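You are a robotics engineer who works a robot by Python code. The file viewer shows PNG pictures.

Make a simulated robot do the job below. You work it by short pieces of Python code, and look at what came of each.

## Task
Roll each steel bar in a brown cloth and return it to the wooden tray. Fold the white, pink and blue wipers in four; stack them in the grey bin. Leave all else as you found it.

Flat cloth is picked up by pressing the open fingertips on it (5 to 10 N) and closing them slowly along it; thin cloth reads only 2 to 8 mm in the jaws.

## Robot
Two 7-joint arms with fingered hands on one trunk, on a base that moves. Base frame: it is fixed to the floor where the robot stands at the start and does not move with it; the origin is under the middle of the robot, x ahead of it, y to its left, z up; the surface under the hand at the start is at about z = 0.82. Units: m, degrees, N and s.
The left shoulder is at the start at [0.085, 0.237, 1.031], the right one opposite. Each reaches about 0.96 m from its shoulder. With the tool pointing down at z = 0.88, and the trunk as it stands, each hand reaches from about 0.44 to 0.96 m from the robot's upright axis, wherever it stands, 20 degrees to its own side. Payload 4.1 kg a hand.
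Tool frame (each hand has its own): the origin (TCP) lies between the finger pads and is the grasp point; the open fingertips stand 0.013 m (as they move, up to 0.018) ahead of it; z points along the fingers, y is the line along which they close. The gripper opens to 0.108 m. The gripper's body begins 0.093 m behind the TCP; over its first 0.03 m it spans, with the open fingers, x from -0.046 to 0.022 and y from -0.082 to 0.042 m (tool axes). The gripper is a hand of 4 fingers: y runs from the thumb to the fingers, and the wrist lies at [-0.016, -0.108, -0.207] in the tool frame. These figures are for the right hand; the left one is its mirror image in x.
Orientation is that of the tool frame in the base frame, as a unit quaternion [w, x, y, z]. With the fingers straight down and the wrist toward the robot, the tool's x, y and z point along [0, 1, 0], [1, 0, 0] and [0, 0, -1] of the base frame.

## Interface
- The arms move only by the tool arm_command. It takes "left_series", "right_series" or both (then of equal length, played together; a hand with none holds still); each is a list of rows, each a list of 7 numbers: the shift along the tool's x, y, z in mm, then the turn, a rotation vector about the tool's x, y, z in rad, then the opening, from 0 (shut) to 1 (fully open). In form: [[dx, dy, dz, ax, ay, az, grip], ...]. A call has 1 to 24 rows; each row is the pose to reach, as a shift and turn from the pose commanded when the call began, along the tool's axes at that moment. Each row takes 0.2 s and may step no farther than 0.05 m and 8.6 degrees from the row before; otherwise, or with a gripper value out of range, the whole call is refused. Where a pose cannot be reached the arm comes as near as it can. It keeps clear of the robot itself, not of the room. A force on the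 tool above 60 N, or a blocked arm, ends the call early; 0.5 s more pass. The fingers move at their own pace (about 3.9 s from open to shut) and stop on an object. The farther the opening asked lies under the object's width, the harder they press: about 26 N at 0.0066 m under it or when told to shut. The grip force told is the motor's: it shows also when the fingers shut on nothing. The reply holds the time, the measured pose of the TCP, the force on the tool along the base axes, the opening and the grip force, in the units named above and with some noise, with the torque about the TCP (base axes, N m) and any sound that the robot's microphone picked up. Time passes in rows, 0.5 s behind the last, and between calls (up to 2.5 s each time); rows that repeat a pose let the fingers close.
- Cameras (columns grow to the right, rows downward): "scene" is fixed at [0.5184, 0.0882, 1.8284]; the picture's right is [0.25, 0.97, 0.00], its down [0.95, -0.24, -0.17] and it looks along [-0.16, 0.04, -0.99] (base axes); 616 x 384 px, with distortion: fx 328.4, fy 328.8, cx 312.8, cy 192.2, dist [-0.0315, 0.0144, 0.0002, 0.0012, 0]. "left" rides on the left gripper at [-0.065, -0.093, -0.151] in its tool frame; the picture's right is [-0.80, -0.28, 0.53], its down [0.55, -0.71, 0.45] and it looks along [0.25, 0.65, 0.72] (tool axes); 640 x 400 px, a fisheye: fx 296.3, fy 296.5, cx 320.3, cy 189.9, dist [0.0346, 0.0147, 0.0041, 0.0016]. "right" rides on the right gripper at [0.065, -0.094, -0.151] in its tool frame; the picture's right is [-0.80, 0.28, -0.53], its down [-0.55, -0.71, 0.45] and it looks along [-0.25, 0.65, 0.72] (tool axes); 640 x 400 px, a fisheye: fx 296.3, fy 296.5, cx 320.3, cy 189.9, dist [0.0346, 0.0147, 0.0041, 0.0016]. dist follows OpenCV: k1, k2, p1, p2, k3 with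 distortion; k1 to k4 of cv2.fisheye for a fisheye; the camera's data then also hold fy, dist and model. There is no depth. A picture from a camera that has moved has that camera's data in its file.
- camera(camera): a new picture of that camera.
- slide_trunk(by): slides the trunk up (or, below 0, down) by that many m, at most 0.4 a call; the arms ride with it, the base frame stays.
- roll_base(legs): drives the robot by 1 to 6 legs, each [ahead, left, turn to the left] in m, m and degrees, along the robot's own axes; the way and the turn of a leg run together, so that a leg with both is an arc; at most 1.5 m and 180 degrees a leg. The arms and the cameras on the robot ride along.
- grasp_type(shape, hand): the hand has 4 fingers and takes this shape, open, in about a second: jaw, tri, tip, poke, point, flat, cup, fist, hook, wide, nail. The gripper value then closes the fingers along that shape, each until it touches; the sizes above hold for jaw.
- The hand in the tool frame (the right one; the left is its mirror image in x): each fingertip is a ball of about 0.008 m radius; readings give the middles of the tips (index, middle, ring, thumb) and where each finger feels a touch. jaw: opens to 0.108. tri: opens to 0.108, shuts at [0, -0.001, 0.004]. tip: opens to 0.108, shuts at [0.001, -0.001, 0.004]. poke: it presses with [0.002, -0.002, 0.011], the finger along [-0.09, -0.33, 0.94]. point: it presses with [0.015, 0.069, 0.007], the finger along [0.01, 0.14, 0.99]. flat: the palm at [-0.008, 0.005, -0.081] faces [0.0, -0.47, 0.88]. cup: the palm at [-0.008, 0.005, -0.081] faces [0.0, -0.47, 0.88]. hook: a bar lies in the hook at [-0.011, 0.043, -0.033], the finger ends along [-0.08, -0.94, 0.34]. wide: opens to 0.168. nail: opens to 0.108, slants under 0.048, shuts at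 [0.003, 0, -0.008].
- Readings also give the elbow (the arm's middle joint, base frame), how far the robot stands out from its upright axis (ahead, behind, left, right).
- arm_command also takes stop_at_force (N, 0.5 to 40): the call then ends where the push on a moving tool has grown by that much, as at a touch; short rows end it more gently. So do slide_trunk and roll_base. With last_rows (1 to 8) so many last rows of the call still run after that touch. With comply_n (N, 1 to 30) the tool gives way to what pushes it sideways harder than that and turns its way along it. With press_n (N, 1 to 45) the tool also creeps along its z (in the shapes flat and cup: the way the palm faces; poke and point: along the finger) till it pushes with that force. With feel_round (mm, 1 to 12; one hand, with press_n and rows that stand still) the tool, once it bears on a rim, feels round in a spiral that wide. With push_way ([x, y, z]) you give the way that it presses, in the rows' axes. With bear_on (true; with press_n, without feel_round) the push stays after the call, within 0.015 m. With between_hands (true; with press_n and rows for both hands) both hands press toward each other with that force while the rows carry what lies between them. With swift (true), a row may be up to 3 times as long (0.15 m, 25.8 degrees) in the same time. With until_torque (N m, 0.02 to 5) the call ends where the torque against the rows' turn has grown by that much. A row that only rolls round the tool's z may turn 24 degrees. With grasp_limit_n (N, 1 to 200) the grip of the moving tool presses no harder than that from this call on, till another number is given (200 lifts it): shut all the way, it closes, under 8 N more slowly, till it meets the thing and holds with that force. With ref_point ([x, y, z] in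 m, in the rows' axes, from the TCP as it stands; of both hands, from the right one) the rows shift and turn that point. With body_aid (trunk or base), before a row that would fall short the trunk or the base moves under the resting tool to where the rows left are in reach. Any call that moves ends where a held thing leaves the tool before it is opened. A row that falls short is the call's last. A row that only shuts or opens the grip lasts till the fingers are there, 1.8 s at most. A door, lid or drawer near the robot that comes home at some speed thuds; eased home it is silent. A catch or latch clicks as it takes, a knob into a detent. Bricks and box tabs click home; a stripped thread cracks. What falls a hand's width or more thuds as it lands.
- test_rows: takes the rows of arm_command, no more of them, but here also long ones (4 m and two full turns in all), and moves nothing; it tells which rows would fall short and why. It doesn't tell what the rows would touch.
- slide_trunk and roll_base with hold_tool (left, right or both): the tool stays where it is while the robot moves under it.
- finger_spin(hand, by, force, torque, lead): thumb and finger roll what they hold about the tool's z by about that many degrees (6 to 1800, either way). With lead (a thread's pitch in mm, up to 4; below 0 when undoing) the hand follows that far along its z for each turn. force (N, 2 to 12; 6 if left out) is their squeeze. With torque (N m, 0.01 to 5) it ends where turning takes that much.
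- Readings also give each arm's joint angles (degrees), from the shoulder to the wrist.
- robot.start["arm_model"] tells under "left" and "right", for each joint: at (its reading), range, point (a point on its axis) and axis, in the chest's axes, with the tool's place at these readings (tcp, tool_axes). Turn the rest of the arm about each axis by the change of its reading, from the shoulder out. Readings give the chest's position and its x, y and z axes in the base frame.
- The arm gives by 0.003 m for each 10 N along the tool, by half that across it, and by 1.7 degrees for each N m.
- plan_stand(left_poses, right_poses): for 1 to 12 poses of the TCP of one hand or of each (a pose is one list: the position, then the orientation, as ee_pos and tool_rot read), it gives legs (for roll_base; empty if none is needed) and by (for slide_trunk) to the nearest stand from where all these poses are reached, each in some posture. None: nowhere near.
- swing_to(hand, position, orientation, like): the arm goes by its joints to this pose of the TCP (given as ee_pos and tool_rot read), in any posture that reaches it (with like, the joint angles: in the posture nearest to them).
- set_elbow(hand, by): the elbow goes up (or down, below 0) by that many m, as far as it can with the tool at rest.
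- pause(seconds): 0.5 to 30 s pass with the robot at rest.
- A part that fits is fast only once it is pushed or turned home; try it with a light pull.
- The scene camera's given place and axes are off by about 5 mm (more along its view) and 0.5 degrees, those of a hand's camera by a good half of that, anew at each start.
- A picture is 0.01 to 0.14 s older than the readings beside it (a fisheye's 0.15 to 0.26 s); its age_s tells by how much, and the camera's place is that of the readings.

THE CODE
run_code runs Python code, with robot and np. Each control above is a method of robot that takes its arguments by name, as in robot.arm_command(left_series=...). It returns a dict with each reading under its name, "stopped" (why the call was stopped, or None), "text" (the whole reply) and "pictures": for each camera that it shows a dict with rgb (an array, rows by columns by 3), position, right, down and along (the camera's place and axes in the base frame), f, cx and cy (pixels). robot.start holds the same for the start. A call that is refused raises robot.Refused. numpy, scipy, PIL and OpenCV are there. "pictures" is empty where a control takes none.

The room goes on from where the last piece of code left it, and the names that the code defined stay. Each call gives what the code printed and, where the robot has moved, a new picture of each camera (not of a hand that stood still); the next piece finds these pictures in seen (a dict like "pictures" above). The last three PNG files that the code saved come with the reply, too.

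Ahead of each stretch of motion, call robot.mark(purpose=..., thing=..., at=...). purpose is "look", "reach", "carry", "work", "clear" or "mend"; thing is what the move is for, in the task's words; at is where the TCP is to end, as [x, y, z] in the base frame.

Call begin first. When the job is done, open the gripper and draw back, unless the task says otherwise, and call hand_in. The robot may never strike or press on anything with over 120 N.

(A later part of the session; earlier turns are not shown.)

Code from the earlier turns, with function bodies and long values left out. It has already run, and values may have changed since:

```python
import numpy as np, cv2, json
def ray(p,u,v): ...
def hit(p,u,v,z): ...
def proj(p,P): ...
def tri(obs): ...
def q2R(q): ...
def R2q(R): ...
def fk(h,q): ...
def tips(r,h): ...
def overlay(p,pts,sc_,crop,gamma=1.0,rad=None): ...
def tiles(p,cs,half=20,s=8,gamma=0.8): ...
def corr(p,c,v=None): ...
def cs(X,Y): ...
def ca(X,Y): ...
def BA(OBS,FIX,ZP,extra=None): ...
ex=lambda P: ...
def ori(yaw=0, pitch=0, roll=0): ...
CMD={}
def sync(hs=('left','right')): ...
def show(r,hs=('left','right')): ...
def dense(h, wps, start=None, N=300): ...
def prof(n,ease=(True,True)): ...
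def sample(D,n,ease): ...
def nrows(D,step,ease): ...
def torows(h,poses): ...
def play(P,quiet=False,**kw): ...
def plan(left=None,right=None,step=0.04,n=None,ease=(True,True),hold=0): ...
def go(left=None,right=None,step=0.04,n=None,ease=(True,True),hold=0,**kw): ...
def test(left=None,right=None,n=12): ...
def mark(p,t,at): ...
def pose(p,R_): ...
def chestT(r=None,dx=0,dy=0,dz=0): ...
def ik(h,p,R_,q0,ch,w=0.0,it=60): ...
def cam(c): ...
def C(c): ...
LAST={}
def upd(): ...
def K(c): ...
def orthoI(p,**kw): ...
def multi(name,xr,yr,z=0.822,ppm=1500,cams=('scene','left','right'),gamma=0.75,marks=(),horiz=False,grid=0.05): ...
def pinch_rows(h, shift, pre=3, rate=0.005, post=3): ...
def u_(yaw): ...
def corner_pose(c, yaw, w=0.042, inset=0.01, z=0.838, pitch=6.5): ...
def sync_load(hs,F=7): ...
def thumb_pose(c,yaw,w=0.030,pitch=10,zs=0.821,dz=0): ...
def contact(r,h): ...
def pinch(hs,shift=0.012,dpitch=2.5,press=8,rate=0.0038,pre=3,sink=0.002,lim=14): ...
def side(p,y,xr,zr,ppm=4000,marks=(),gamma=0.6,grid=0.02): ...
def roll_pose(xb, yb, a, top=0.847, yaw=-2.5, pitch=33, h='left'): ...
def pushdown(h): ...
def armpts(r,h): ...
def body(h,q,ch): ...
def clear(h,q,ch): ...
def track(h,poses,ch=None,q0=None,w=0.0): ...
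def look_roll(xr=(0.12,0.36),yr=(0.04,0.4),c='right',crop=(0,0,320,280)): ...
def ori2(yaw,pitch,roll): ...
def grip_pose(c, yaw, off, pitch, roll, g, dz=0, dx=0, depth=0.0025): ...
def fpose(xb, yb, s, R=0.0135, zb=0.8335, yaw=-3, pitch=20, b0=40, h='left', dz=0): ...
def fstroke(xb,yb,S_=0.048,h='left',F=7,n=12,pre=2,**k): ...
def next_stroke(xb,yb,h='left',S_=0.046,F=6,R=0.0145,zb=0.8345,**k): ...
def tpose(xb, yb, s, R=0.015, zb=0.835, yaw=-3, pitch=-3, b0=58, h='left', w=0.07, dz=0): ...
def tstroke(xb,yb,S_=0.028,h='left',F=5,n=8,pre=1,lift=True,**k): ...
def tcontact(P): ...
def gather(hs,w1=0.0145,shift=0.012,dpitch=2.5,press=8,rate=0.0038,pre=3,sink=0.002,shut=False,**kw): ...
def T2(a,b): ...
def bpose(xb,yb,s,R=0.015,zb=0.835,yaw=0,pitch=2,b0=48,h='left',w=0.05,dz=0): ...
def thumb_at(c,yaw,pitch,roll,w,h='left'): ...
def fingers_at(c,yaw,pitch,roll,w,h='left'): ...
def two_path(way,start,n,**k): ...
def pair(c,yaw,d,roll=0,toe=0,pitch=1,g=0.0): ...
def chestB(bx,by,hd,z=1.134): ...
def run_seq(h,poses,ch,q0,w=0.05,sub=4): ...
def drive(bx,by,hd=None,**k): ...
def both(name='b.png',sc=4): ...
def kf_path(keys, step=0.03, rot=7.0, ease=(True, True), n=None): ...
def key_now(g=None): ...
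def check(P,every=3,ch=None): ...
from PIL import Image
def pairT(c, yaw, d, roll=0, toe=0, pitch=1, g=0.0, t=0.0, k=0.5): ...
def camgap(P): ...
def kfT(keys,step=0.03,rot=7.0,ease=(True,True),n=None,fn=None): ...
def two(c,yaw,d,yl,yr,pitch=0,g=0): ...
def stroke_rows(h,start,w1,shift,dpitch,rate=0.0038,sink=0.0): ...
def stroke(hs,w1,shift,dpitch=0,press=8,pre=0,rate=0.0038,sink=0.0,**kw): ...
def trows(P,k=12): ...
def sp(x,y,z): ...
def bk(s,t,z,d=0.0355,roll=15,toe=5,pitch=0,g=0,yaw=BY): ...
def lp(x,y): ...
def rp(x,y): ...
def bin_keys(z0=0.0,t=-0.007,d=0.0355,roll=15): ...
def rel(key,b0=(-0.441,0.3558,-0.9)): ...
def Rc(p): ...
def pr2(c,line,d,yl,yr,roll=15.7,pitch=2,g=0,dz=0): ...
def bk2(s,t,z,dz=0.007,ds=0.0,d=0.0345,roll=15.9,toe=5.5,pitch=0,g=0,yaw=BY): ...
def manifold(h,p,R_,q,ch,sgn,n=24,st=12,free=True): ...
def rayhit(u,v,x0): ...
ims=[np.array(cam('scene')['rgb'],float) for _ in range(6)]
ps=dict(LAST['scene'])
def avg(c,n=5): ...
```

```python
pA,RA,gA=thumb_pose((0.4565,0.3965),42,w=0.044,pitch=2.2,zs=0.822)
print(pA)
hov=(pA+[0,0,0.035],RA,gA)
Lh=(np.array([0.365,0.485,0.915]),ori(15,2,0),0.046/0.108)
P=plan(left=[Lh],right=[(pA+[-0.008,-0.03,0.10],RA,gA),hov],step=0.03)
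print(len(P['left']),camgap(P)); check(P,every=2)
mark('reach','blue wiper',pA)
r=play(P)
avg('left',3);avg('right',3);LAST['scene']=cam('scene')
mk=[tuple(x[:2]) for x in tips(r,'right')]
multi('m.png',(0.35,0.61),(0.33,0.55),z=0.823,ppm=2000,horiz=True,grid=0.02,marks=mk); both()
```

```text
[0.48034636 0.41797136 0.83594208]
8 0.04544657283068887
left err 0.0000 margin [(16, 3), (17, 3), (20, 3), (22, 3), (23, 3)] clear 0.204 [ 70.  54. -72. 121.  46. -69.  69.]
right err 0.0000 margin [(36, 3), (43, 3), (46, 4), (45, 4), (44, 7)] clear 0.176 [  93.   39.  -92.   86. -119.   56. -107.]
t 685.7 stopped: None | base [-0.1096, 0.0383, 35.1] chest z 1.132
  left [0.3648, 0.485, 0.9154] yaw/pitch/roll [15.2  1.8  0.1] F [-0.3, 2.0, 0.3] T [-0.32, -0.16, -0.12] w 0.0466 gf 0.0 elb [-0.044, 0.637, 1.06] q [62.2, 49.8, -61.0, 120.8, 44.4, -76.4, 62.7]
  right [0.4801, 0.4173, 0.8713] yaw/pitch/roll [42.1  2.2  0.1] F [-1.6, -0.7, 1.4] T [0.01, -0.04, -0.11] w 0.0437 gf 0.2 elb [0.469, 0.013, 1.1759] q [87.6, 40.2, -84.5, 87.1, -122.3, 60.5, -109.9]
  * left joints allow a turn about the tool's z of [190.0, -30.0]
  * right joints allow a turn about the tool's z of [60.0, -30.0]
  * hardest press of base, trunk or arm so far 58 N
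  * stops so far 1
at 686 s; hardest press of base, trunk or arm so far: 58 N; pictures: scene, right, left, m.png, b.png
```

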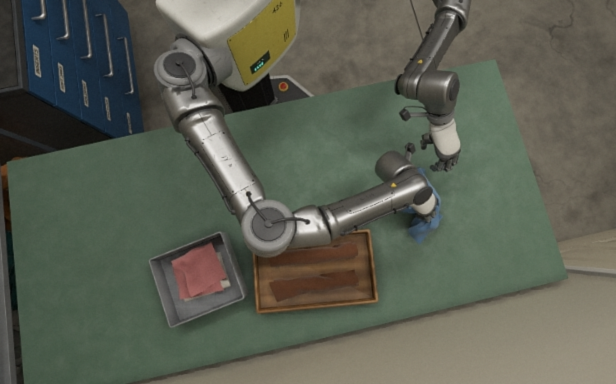

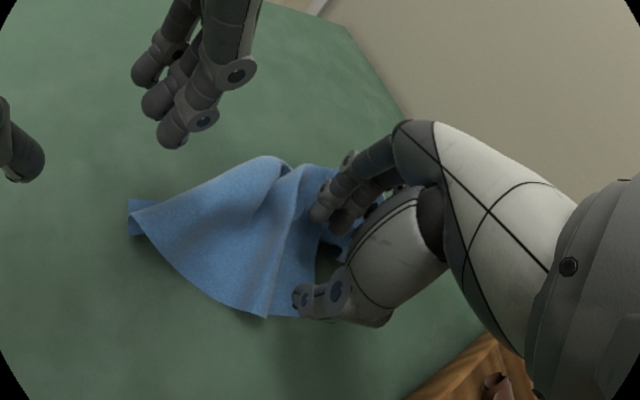

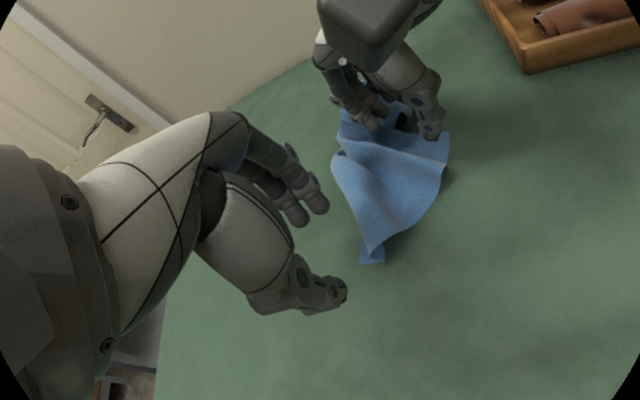

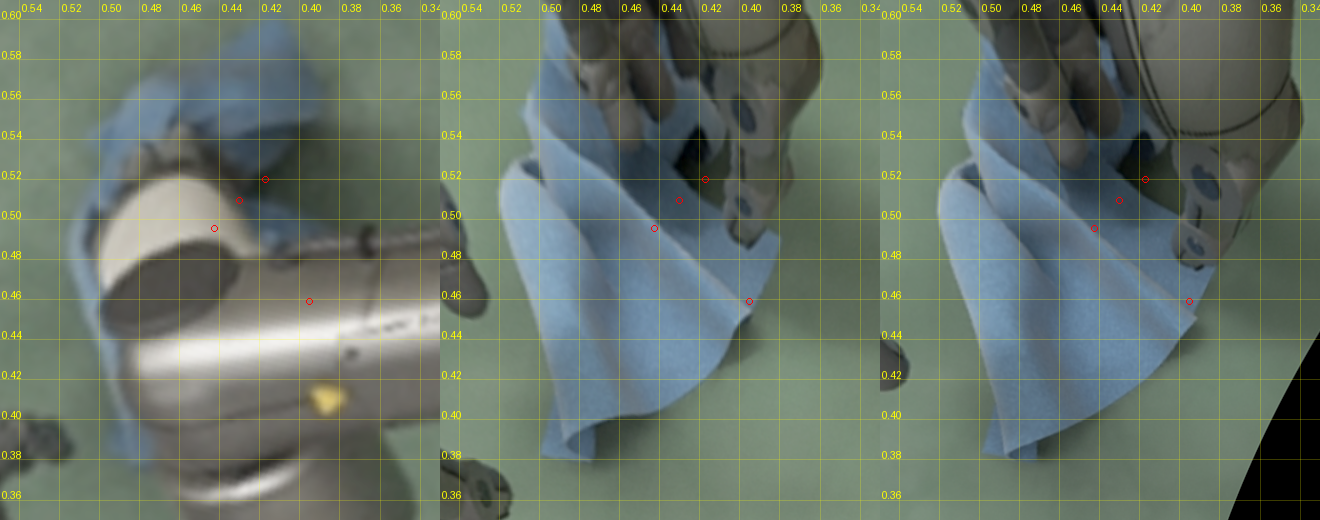

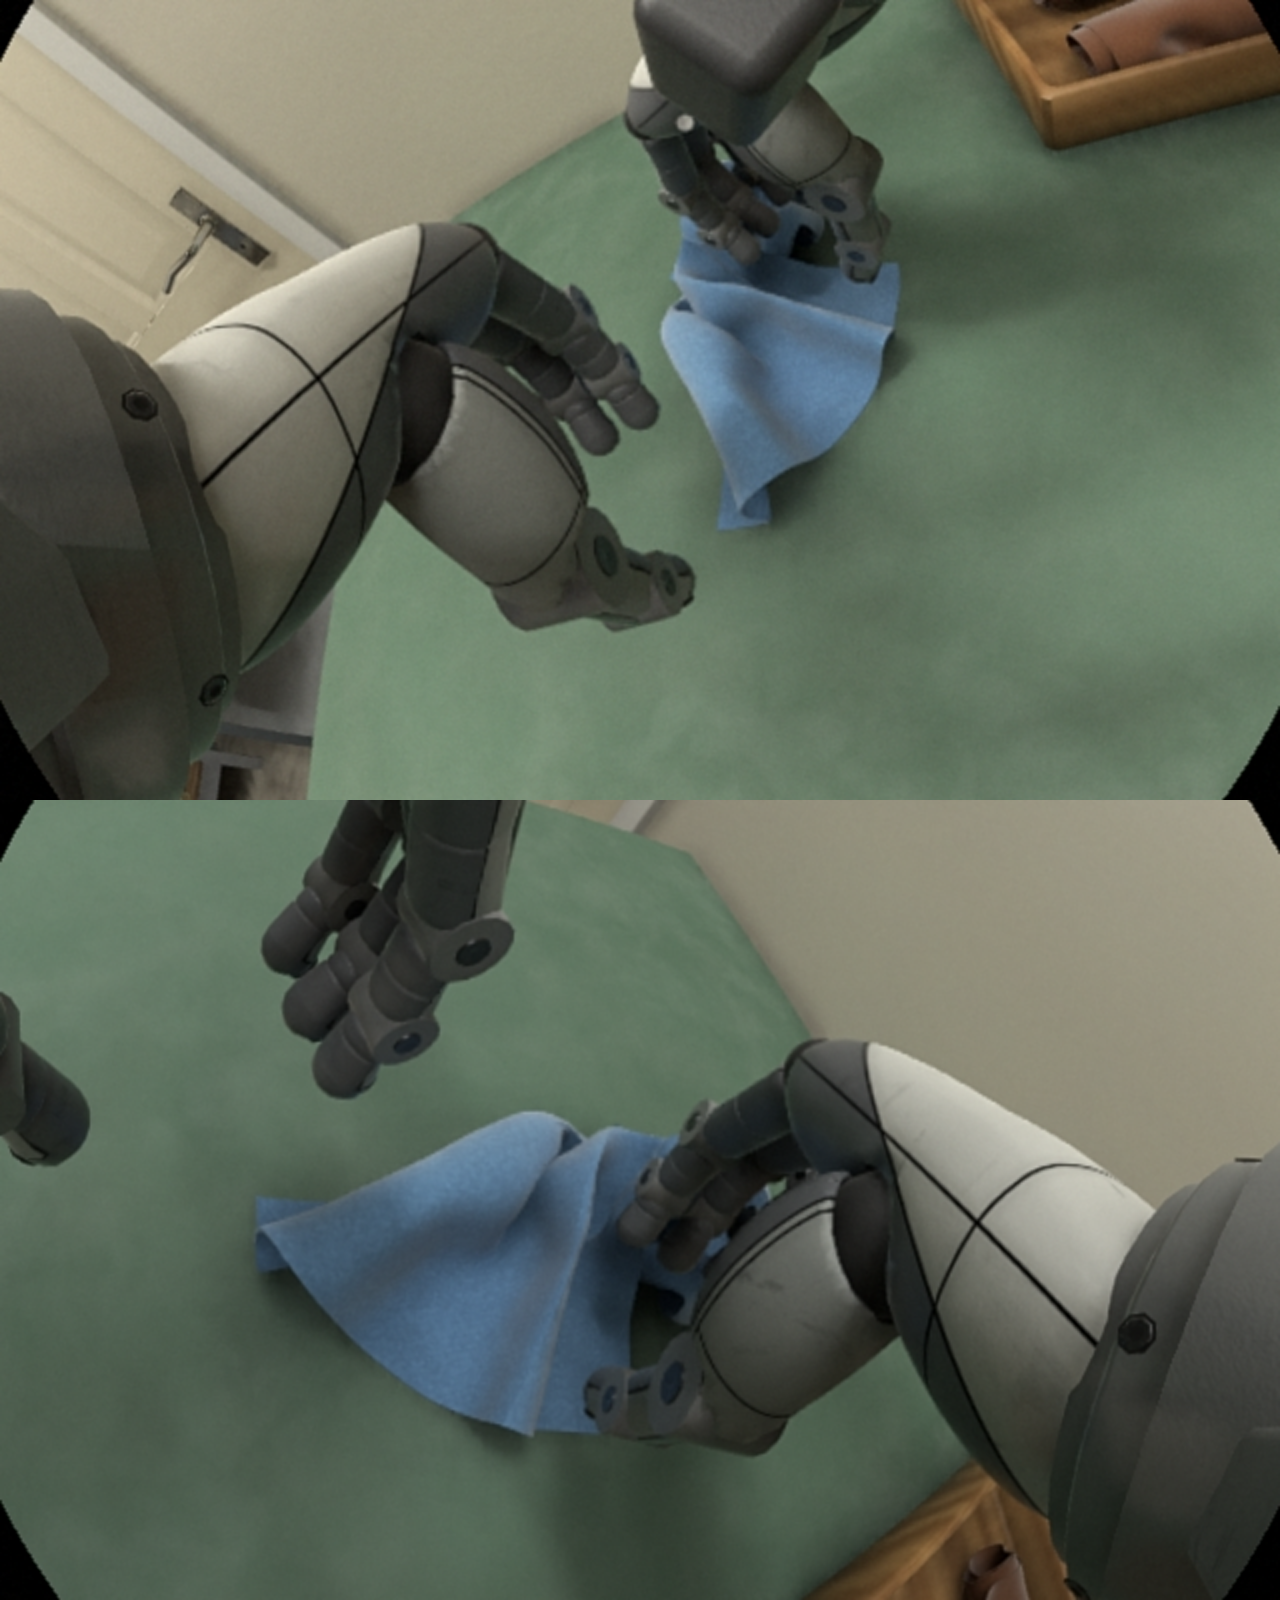

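```python
pA,RA,gA=thumb_pose((0.4595,0.3925),47,w=0.044,pitch=2.0,zs=0.823)
mark('reach','blue wiper',pA)
r=go(right=[(pA,RA,gA)],step=0.014,quiet=True)
mark('work','blue wiper',pA)
r=gather(['right'],w1=0.0145,shift=-0.002,dpitch=1.2,press=7,pre=3,sink=0.001,shut=True,grasp_limit_n=14)
both()
```

```text
t 690.4 stopped: None | base [-0.1096, 0.0383, 35.1] chest z 1.132
  right [0.4804, 0.4146, 0.8323] yaw/pitch/roll [46.8  3.5  0.3] F [1.4, 0.7, 9.0] T [0.22, -0.16, -0.08] w 0.0067 gf 13.7 elb [0.471, 0.007, 1.152] q [84.0, 40.1, -85.7, 87.3, -126.6, 54.7, -111.5]
  * left_mean force [-0.19, 2.34, -0.87]
  * right_mean force [0.9, 0.86, 7.97]
  * right joints allow a turn about the tool's z of [60.0, -30.0]
  * hardest press of base, trunk or arm so far 58 N
  * stops so far 1
right [[0.0088, 0.0089, 0.0038], [-0.01, 0.0066, 0.0019], [-0.0272, 0.0059, 0.0013], [0.0016, -0.0037, -0.0006]] tips z [0.8291 0.8308 0.8312 0.8327]
at 691 s; hardest press of base, trunk or arm so far: 58 N; pictures: scene, right, b.png
```

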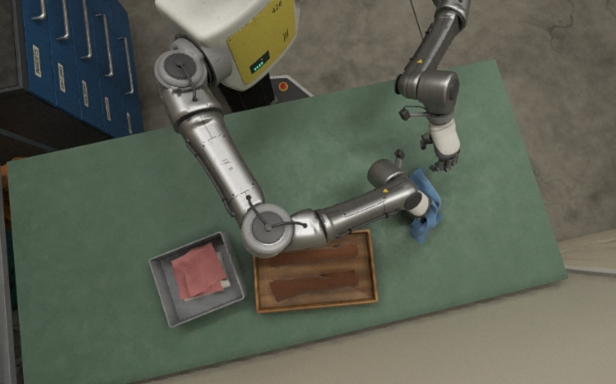

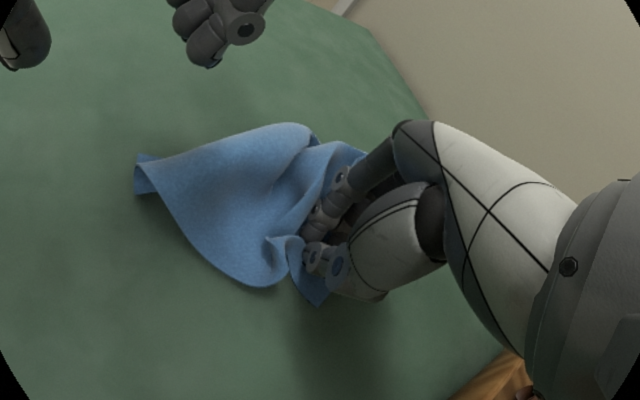

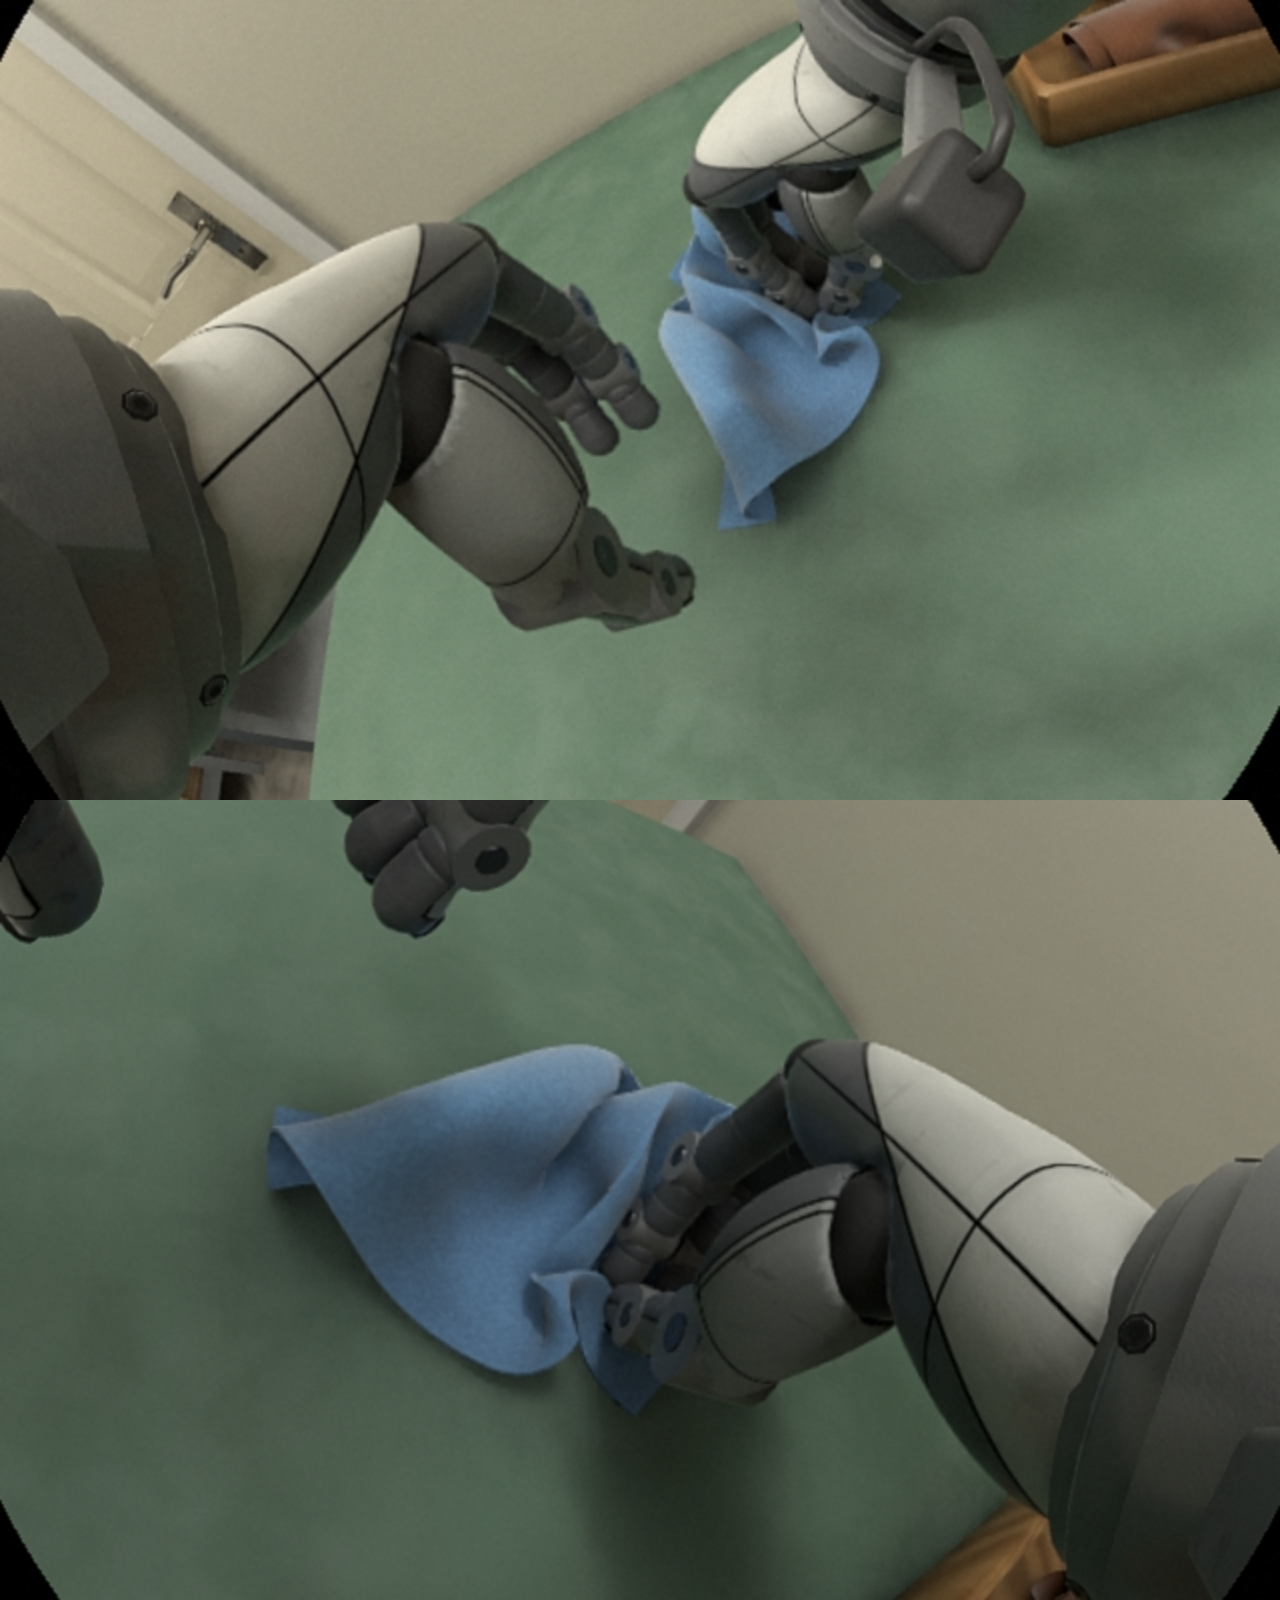

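```python
p0,R0=CMD['right']
mark('work','blue wiper',[0.465,0.385,0.875])
r=go(right=[(p0+[0,0,0.018],R0,0),(np.array([0.468,0.385,0.875]),ori(42,2,0),0)],step=0.016,ease=(True,True))
both()
```

```text
t 692.3 stopped: None | base [-0.1096, 0.0383, 35.1] chest z 1.1319
  right [0.4672, 0.3845, 0.873] yaw/pitch/roll [42.2  1.6 -0.3] F [-1.9, -0.7, -1.0] T [0.25, -0.31, 0.02] w 0.0022 gf 14.1 elb [0.475, -0.011, 1.183] q [87.6, 44.1, -84.8, 94.6, -123.2, 62.5, -106.9]
  * right joints allow a turn about the tool's z of [80.0, -40.0]
  * hardest press of base, trunk or arm so far 58 N
  * stops so far 1
at 693 s; hardest press of base, trunk or arm so far: 58 N; pictures: scene, right, b.png
```

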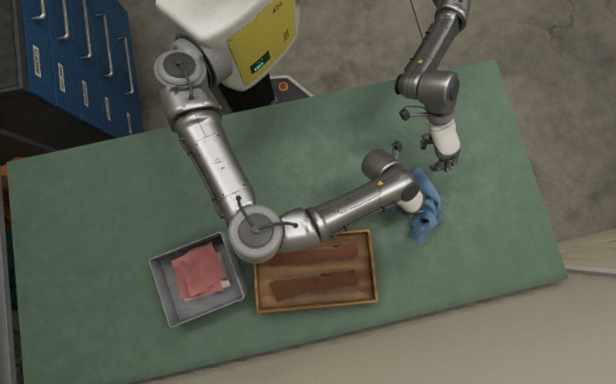

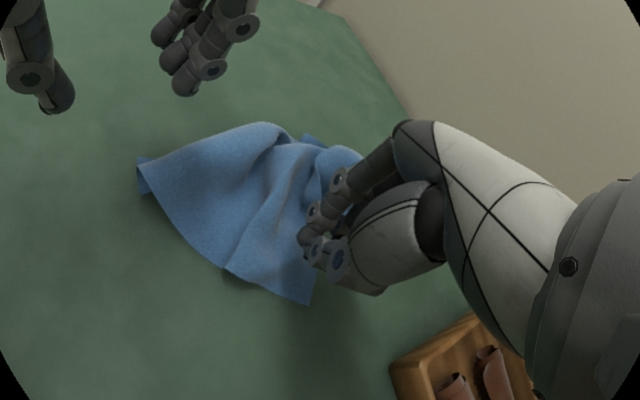

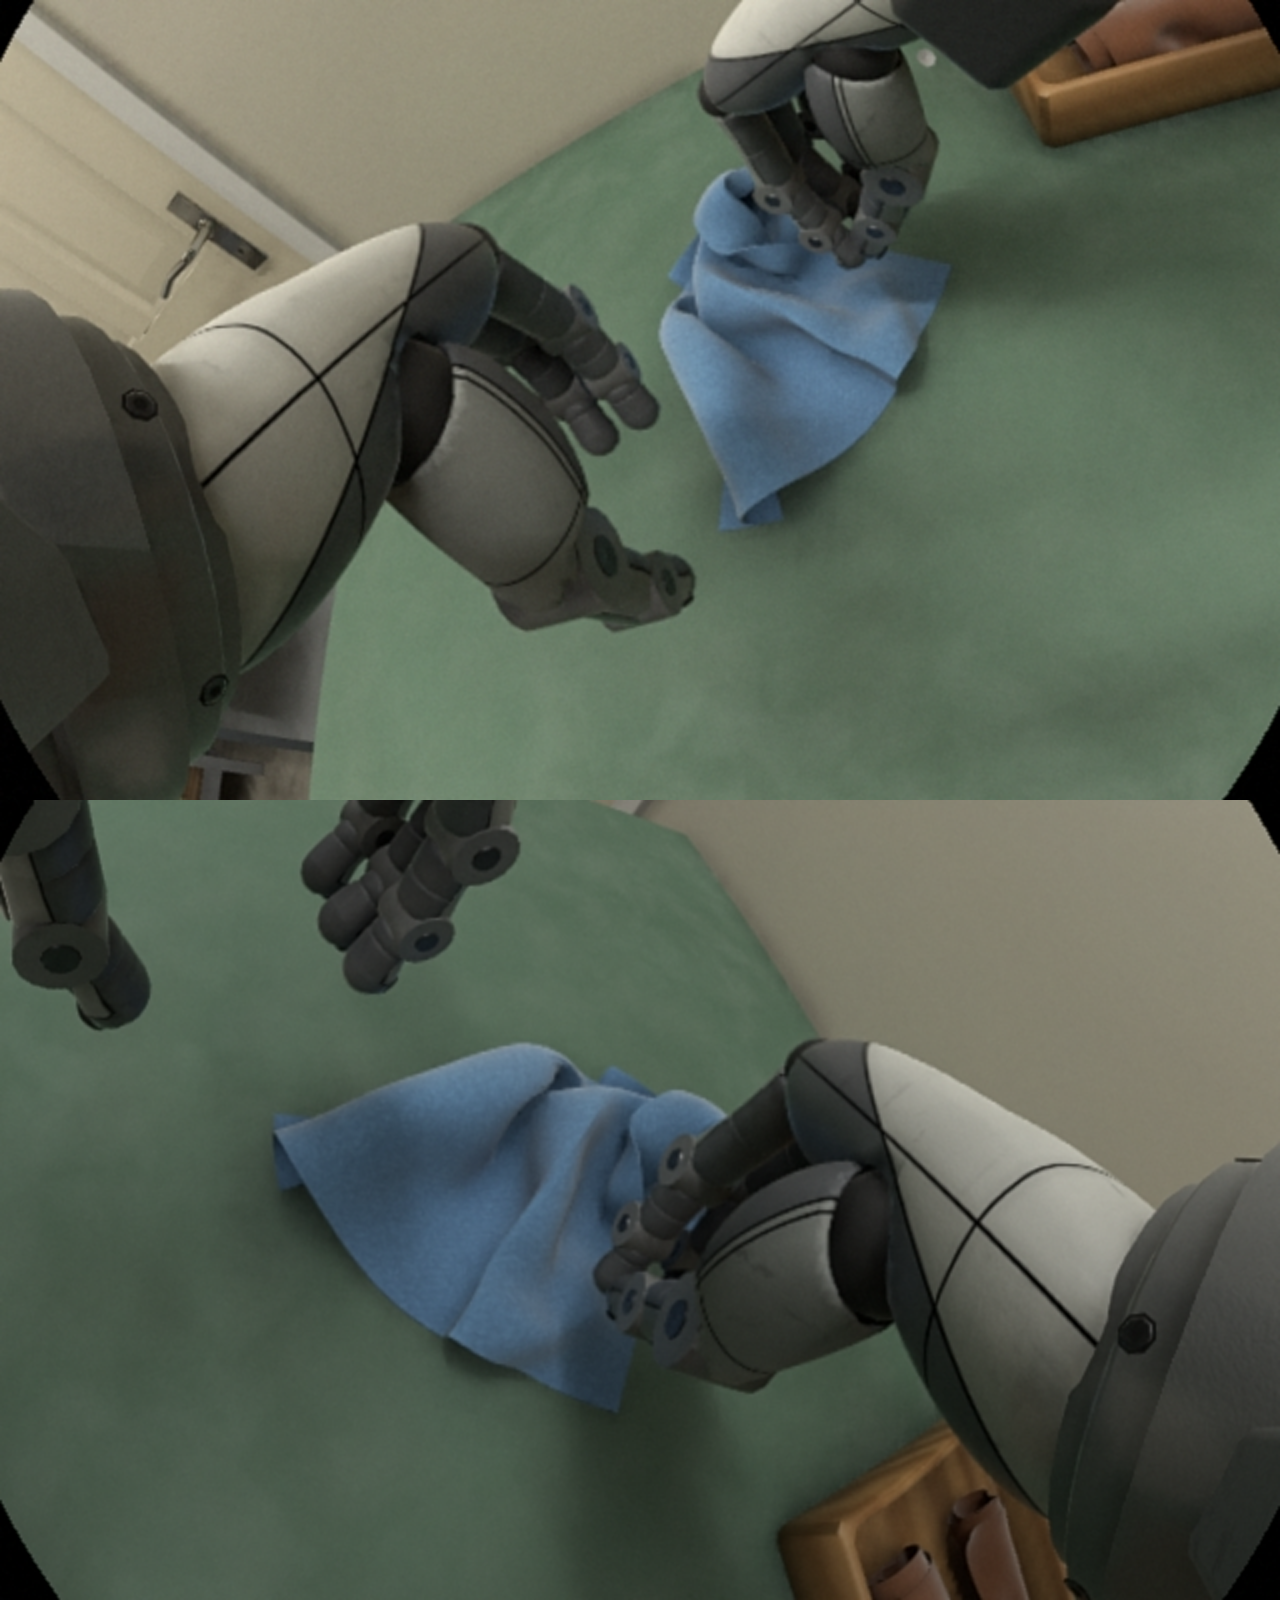

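```python
avg('left',3);avg('right',3);LAST['scene']=cam('scene')
multi('m.png',(0.35,0.61),(0.31,0.55),z=0.823,ppm=2000,horiz=True,grid=0.02,cams=('left','right'))
```

```text
at 693 s; hardest press of base, trunk or arm so far: 58 N; pictures: m.png
```

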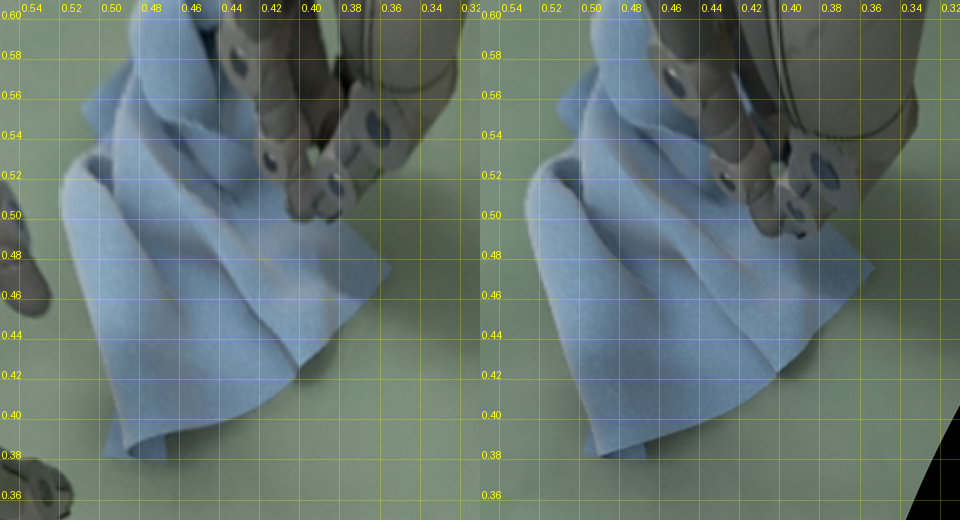

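```python
A_=np.array([0.476,0.354,0]); yw=48
th=A_+0.027*u_(yw+90)+0.006*u_(yw)
pA,RA,gA=thumb_pose(th,yw,w=0.053,pitch=1.2,zs=0.823); print(pA)
mark('mend','blue wiper',pA)
r=go(right=[(pA+[0,0,0.022],RA,0.045/0.108),(pA+[0,0,0.008],RA,gA),(pA,RA,gA)],n=10,quiet=True,grasp_limit_n=200)
print(r['right_gripper_width'],tips(r,'right').round(4))
mark('work','blue wiper',pA)
r=gather(['right'],w1=0.018,shift=0.005,dpitch=-0.5,press=6,pre=3,sink=0.0005)
both()
```

```text
[0.48459121 0.40389237 0.83647418]
0.0498 [[0.5002 0.435  0.831 ]
 [0.5141 0.4219 0.8318]
 [0.5281 0.4101 0.8354]
 [0.4642 0.3768 0.8306]]
t 698.4 stopped: None | base [-0.1096, 0.0383, 35.1] chest z 1.1319
  right [0.488, 0.4074, 0.8326] yaw/pitch/roll [48.3  0.6 -0.4] F [-1.6, 0.3, 3.5] T [0.05, -0.38, -0.19] w 0.0162 gf 6.3 elb [0.473, 0.003, 1.154] q [84.1, 40.8, -85.9, 84.8, -121.2, 53.7, -118.2]
  * right joints allow a turn about the tool's z of [60.0, -30.0]
  * hardest press of base, trunk or arm so far 58 N
  * stops so far 1
right [[0.008, 0.0118, 0.0029], [-0.0106, 0.0151, 0.0033], [-0.0279, 0.0131, 0.0004], [0.0014, -0.0053, -0.0006]] tips z [0.8298 0.8295 0.8325 0.8331]
at 699 s; hardest press of base, trunk or arm so far: 58 N; pictures: scene, right, b.png
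```

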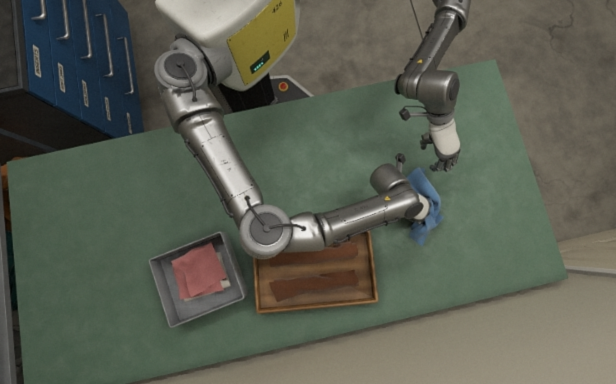

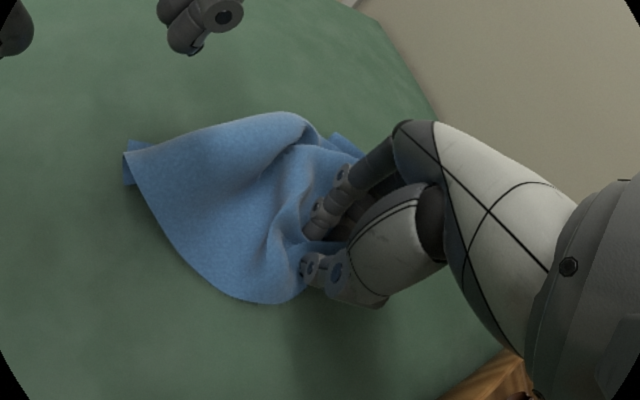

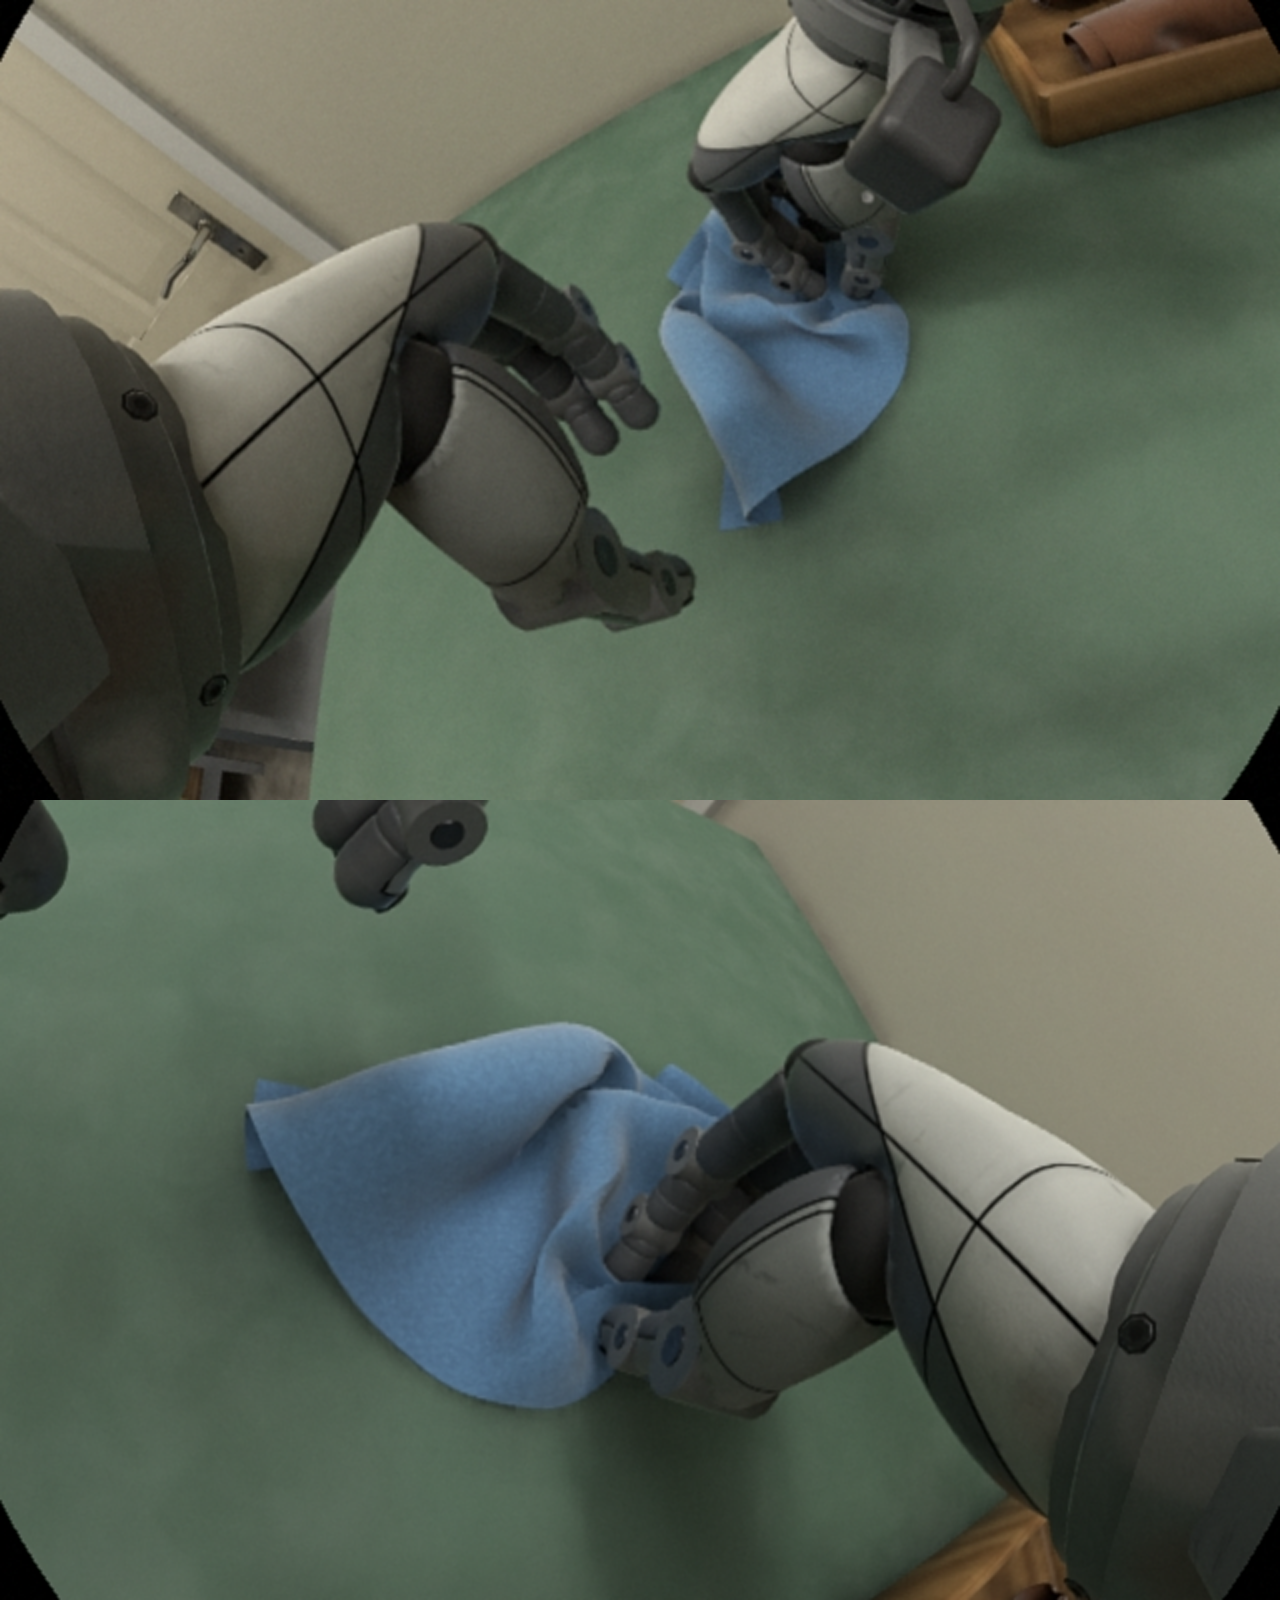

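```python
avg('left',3);avg('right',3)
Image.fromarray(np.vstack([overlay(K('right'),[],8,(250,190,400,310),0.6),overlay(K('left'),[],10,(350,100,470,190),0.6)])).save('z.png')
```

```text
at 699 s; hardest press of base, trunk or arm so far: 58 N; pictures: z.png
```

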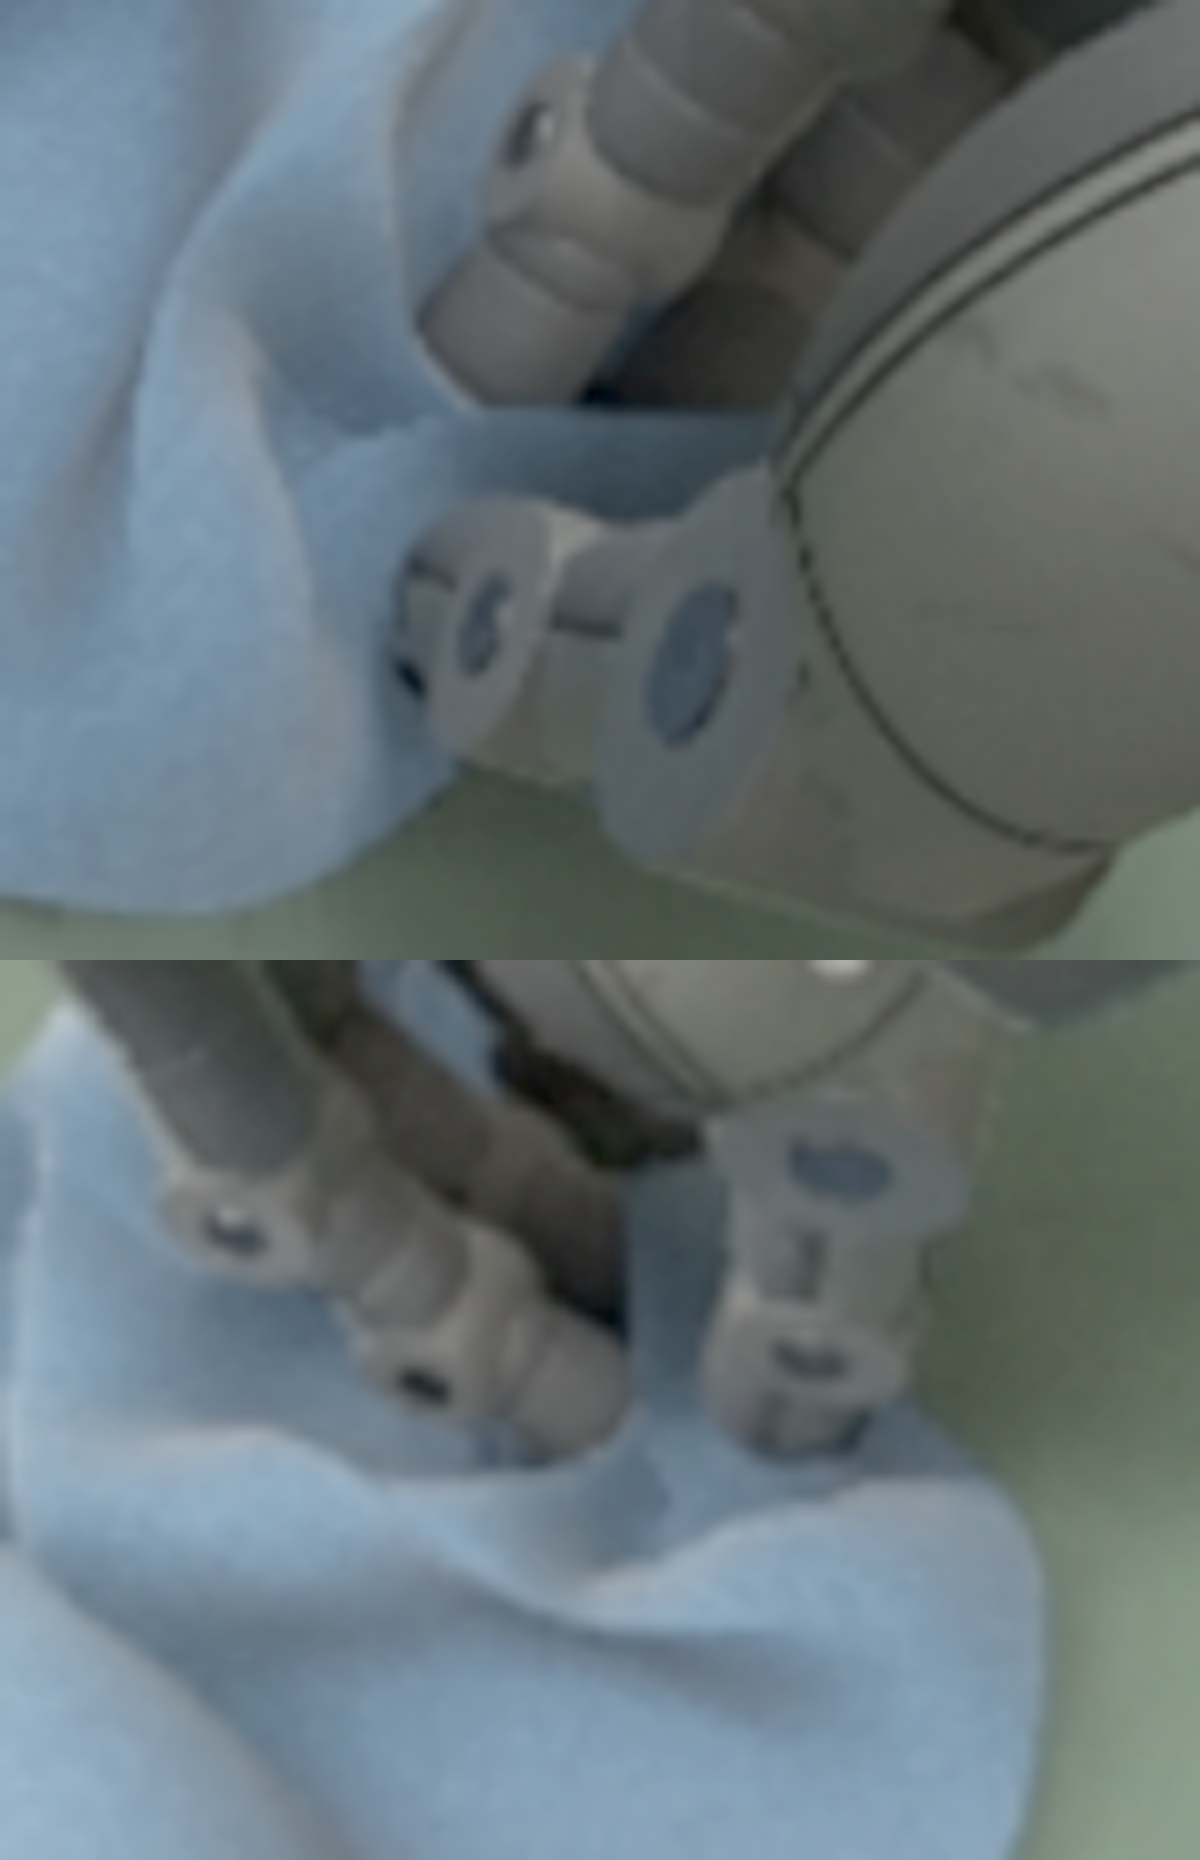

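```python
r=gather(['right'],w1=0.018,shift=0.0,dpitch=0.5,press=6,pre=0,sink=0.0,shut=True,grasp_limit_n=14)
p0,R0=CMD['right']
mark('work','blue wiper',[0.47,0.365,0.875])
r=go(right=[(p0+[0,0,0.018],R0,0),(np.array([0.472,0.372,0.875]),ori(42,2,0),0)],step=0.016,ease=(True,True))
both()
```

```text
t 700.6 stopped: None | base [-0.1096, 0.0383, 35.1] chest z 1.132
  right [0.488, 0.4078, 0.8327] yaw/pitch/roll [48.3  1.2 -0.2] F [-0.7, -0.7, 6.6] T [0.14, 0.0, -0.08] w 0.0085 gf 14.5 elb [0.473, 0.002, 1.153] q [83.9, 40.9, -85.8, 85.2, -122.0, 53.4, -117.6]
  * left_mean force [0.13, 2.77, -0.98]
  * right_mean force [-0.67, -0.69, 6.35]
  * right joints allow a turn about the tool's z of [60.0, -30.0]
  * hardest press of base, trunk or arm so far 58 N
  * stops so far 1
right [[0.0088, 0.01, 0.0026], [-0.0098, 0.0105, 0.0032], [-0.028, 0.0069, 0.0002], [0.0017, -0.0067, 0.0007]] tips z [0.8303 0.8297 0.8327 0.8319]
t 702.3 stopped: None | base [-0.1096, 0.0383, 35.1] chest z 1.1319
  right [0.4722, 0.3718, 0.8734] yaw/pitch/roll [42.2  1.9 -0.1] F [-1.6, 0.2, -0.6] T [0.02, -0.22, -0.01] w 0.0071 gf 13.4 elb [0.478, -0.025, 1.184] q [87.1, 46.2, -84.8, 96.4, -123.6, 61.9, -106.8]
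  * right joints allow a turn about the tool's z of [310.0, -40.0]
  * hardest press of base, trunk or arm so far 58 N
  * stops so far 1
at 702 s; hardest press of base, trunk or arm so far: 58 N; pictures: scene, right, b.png
```

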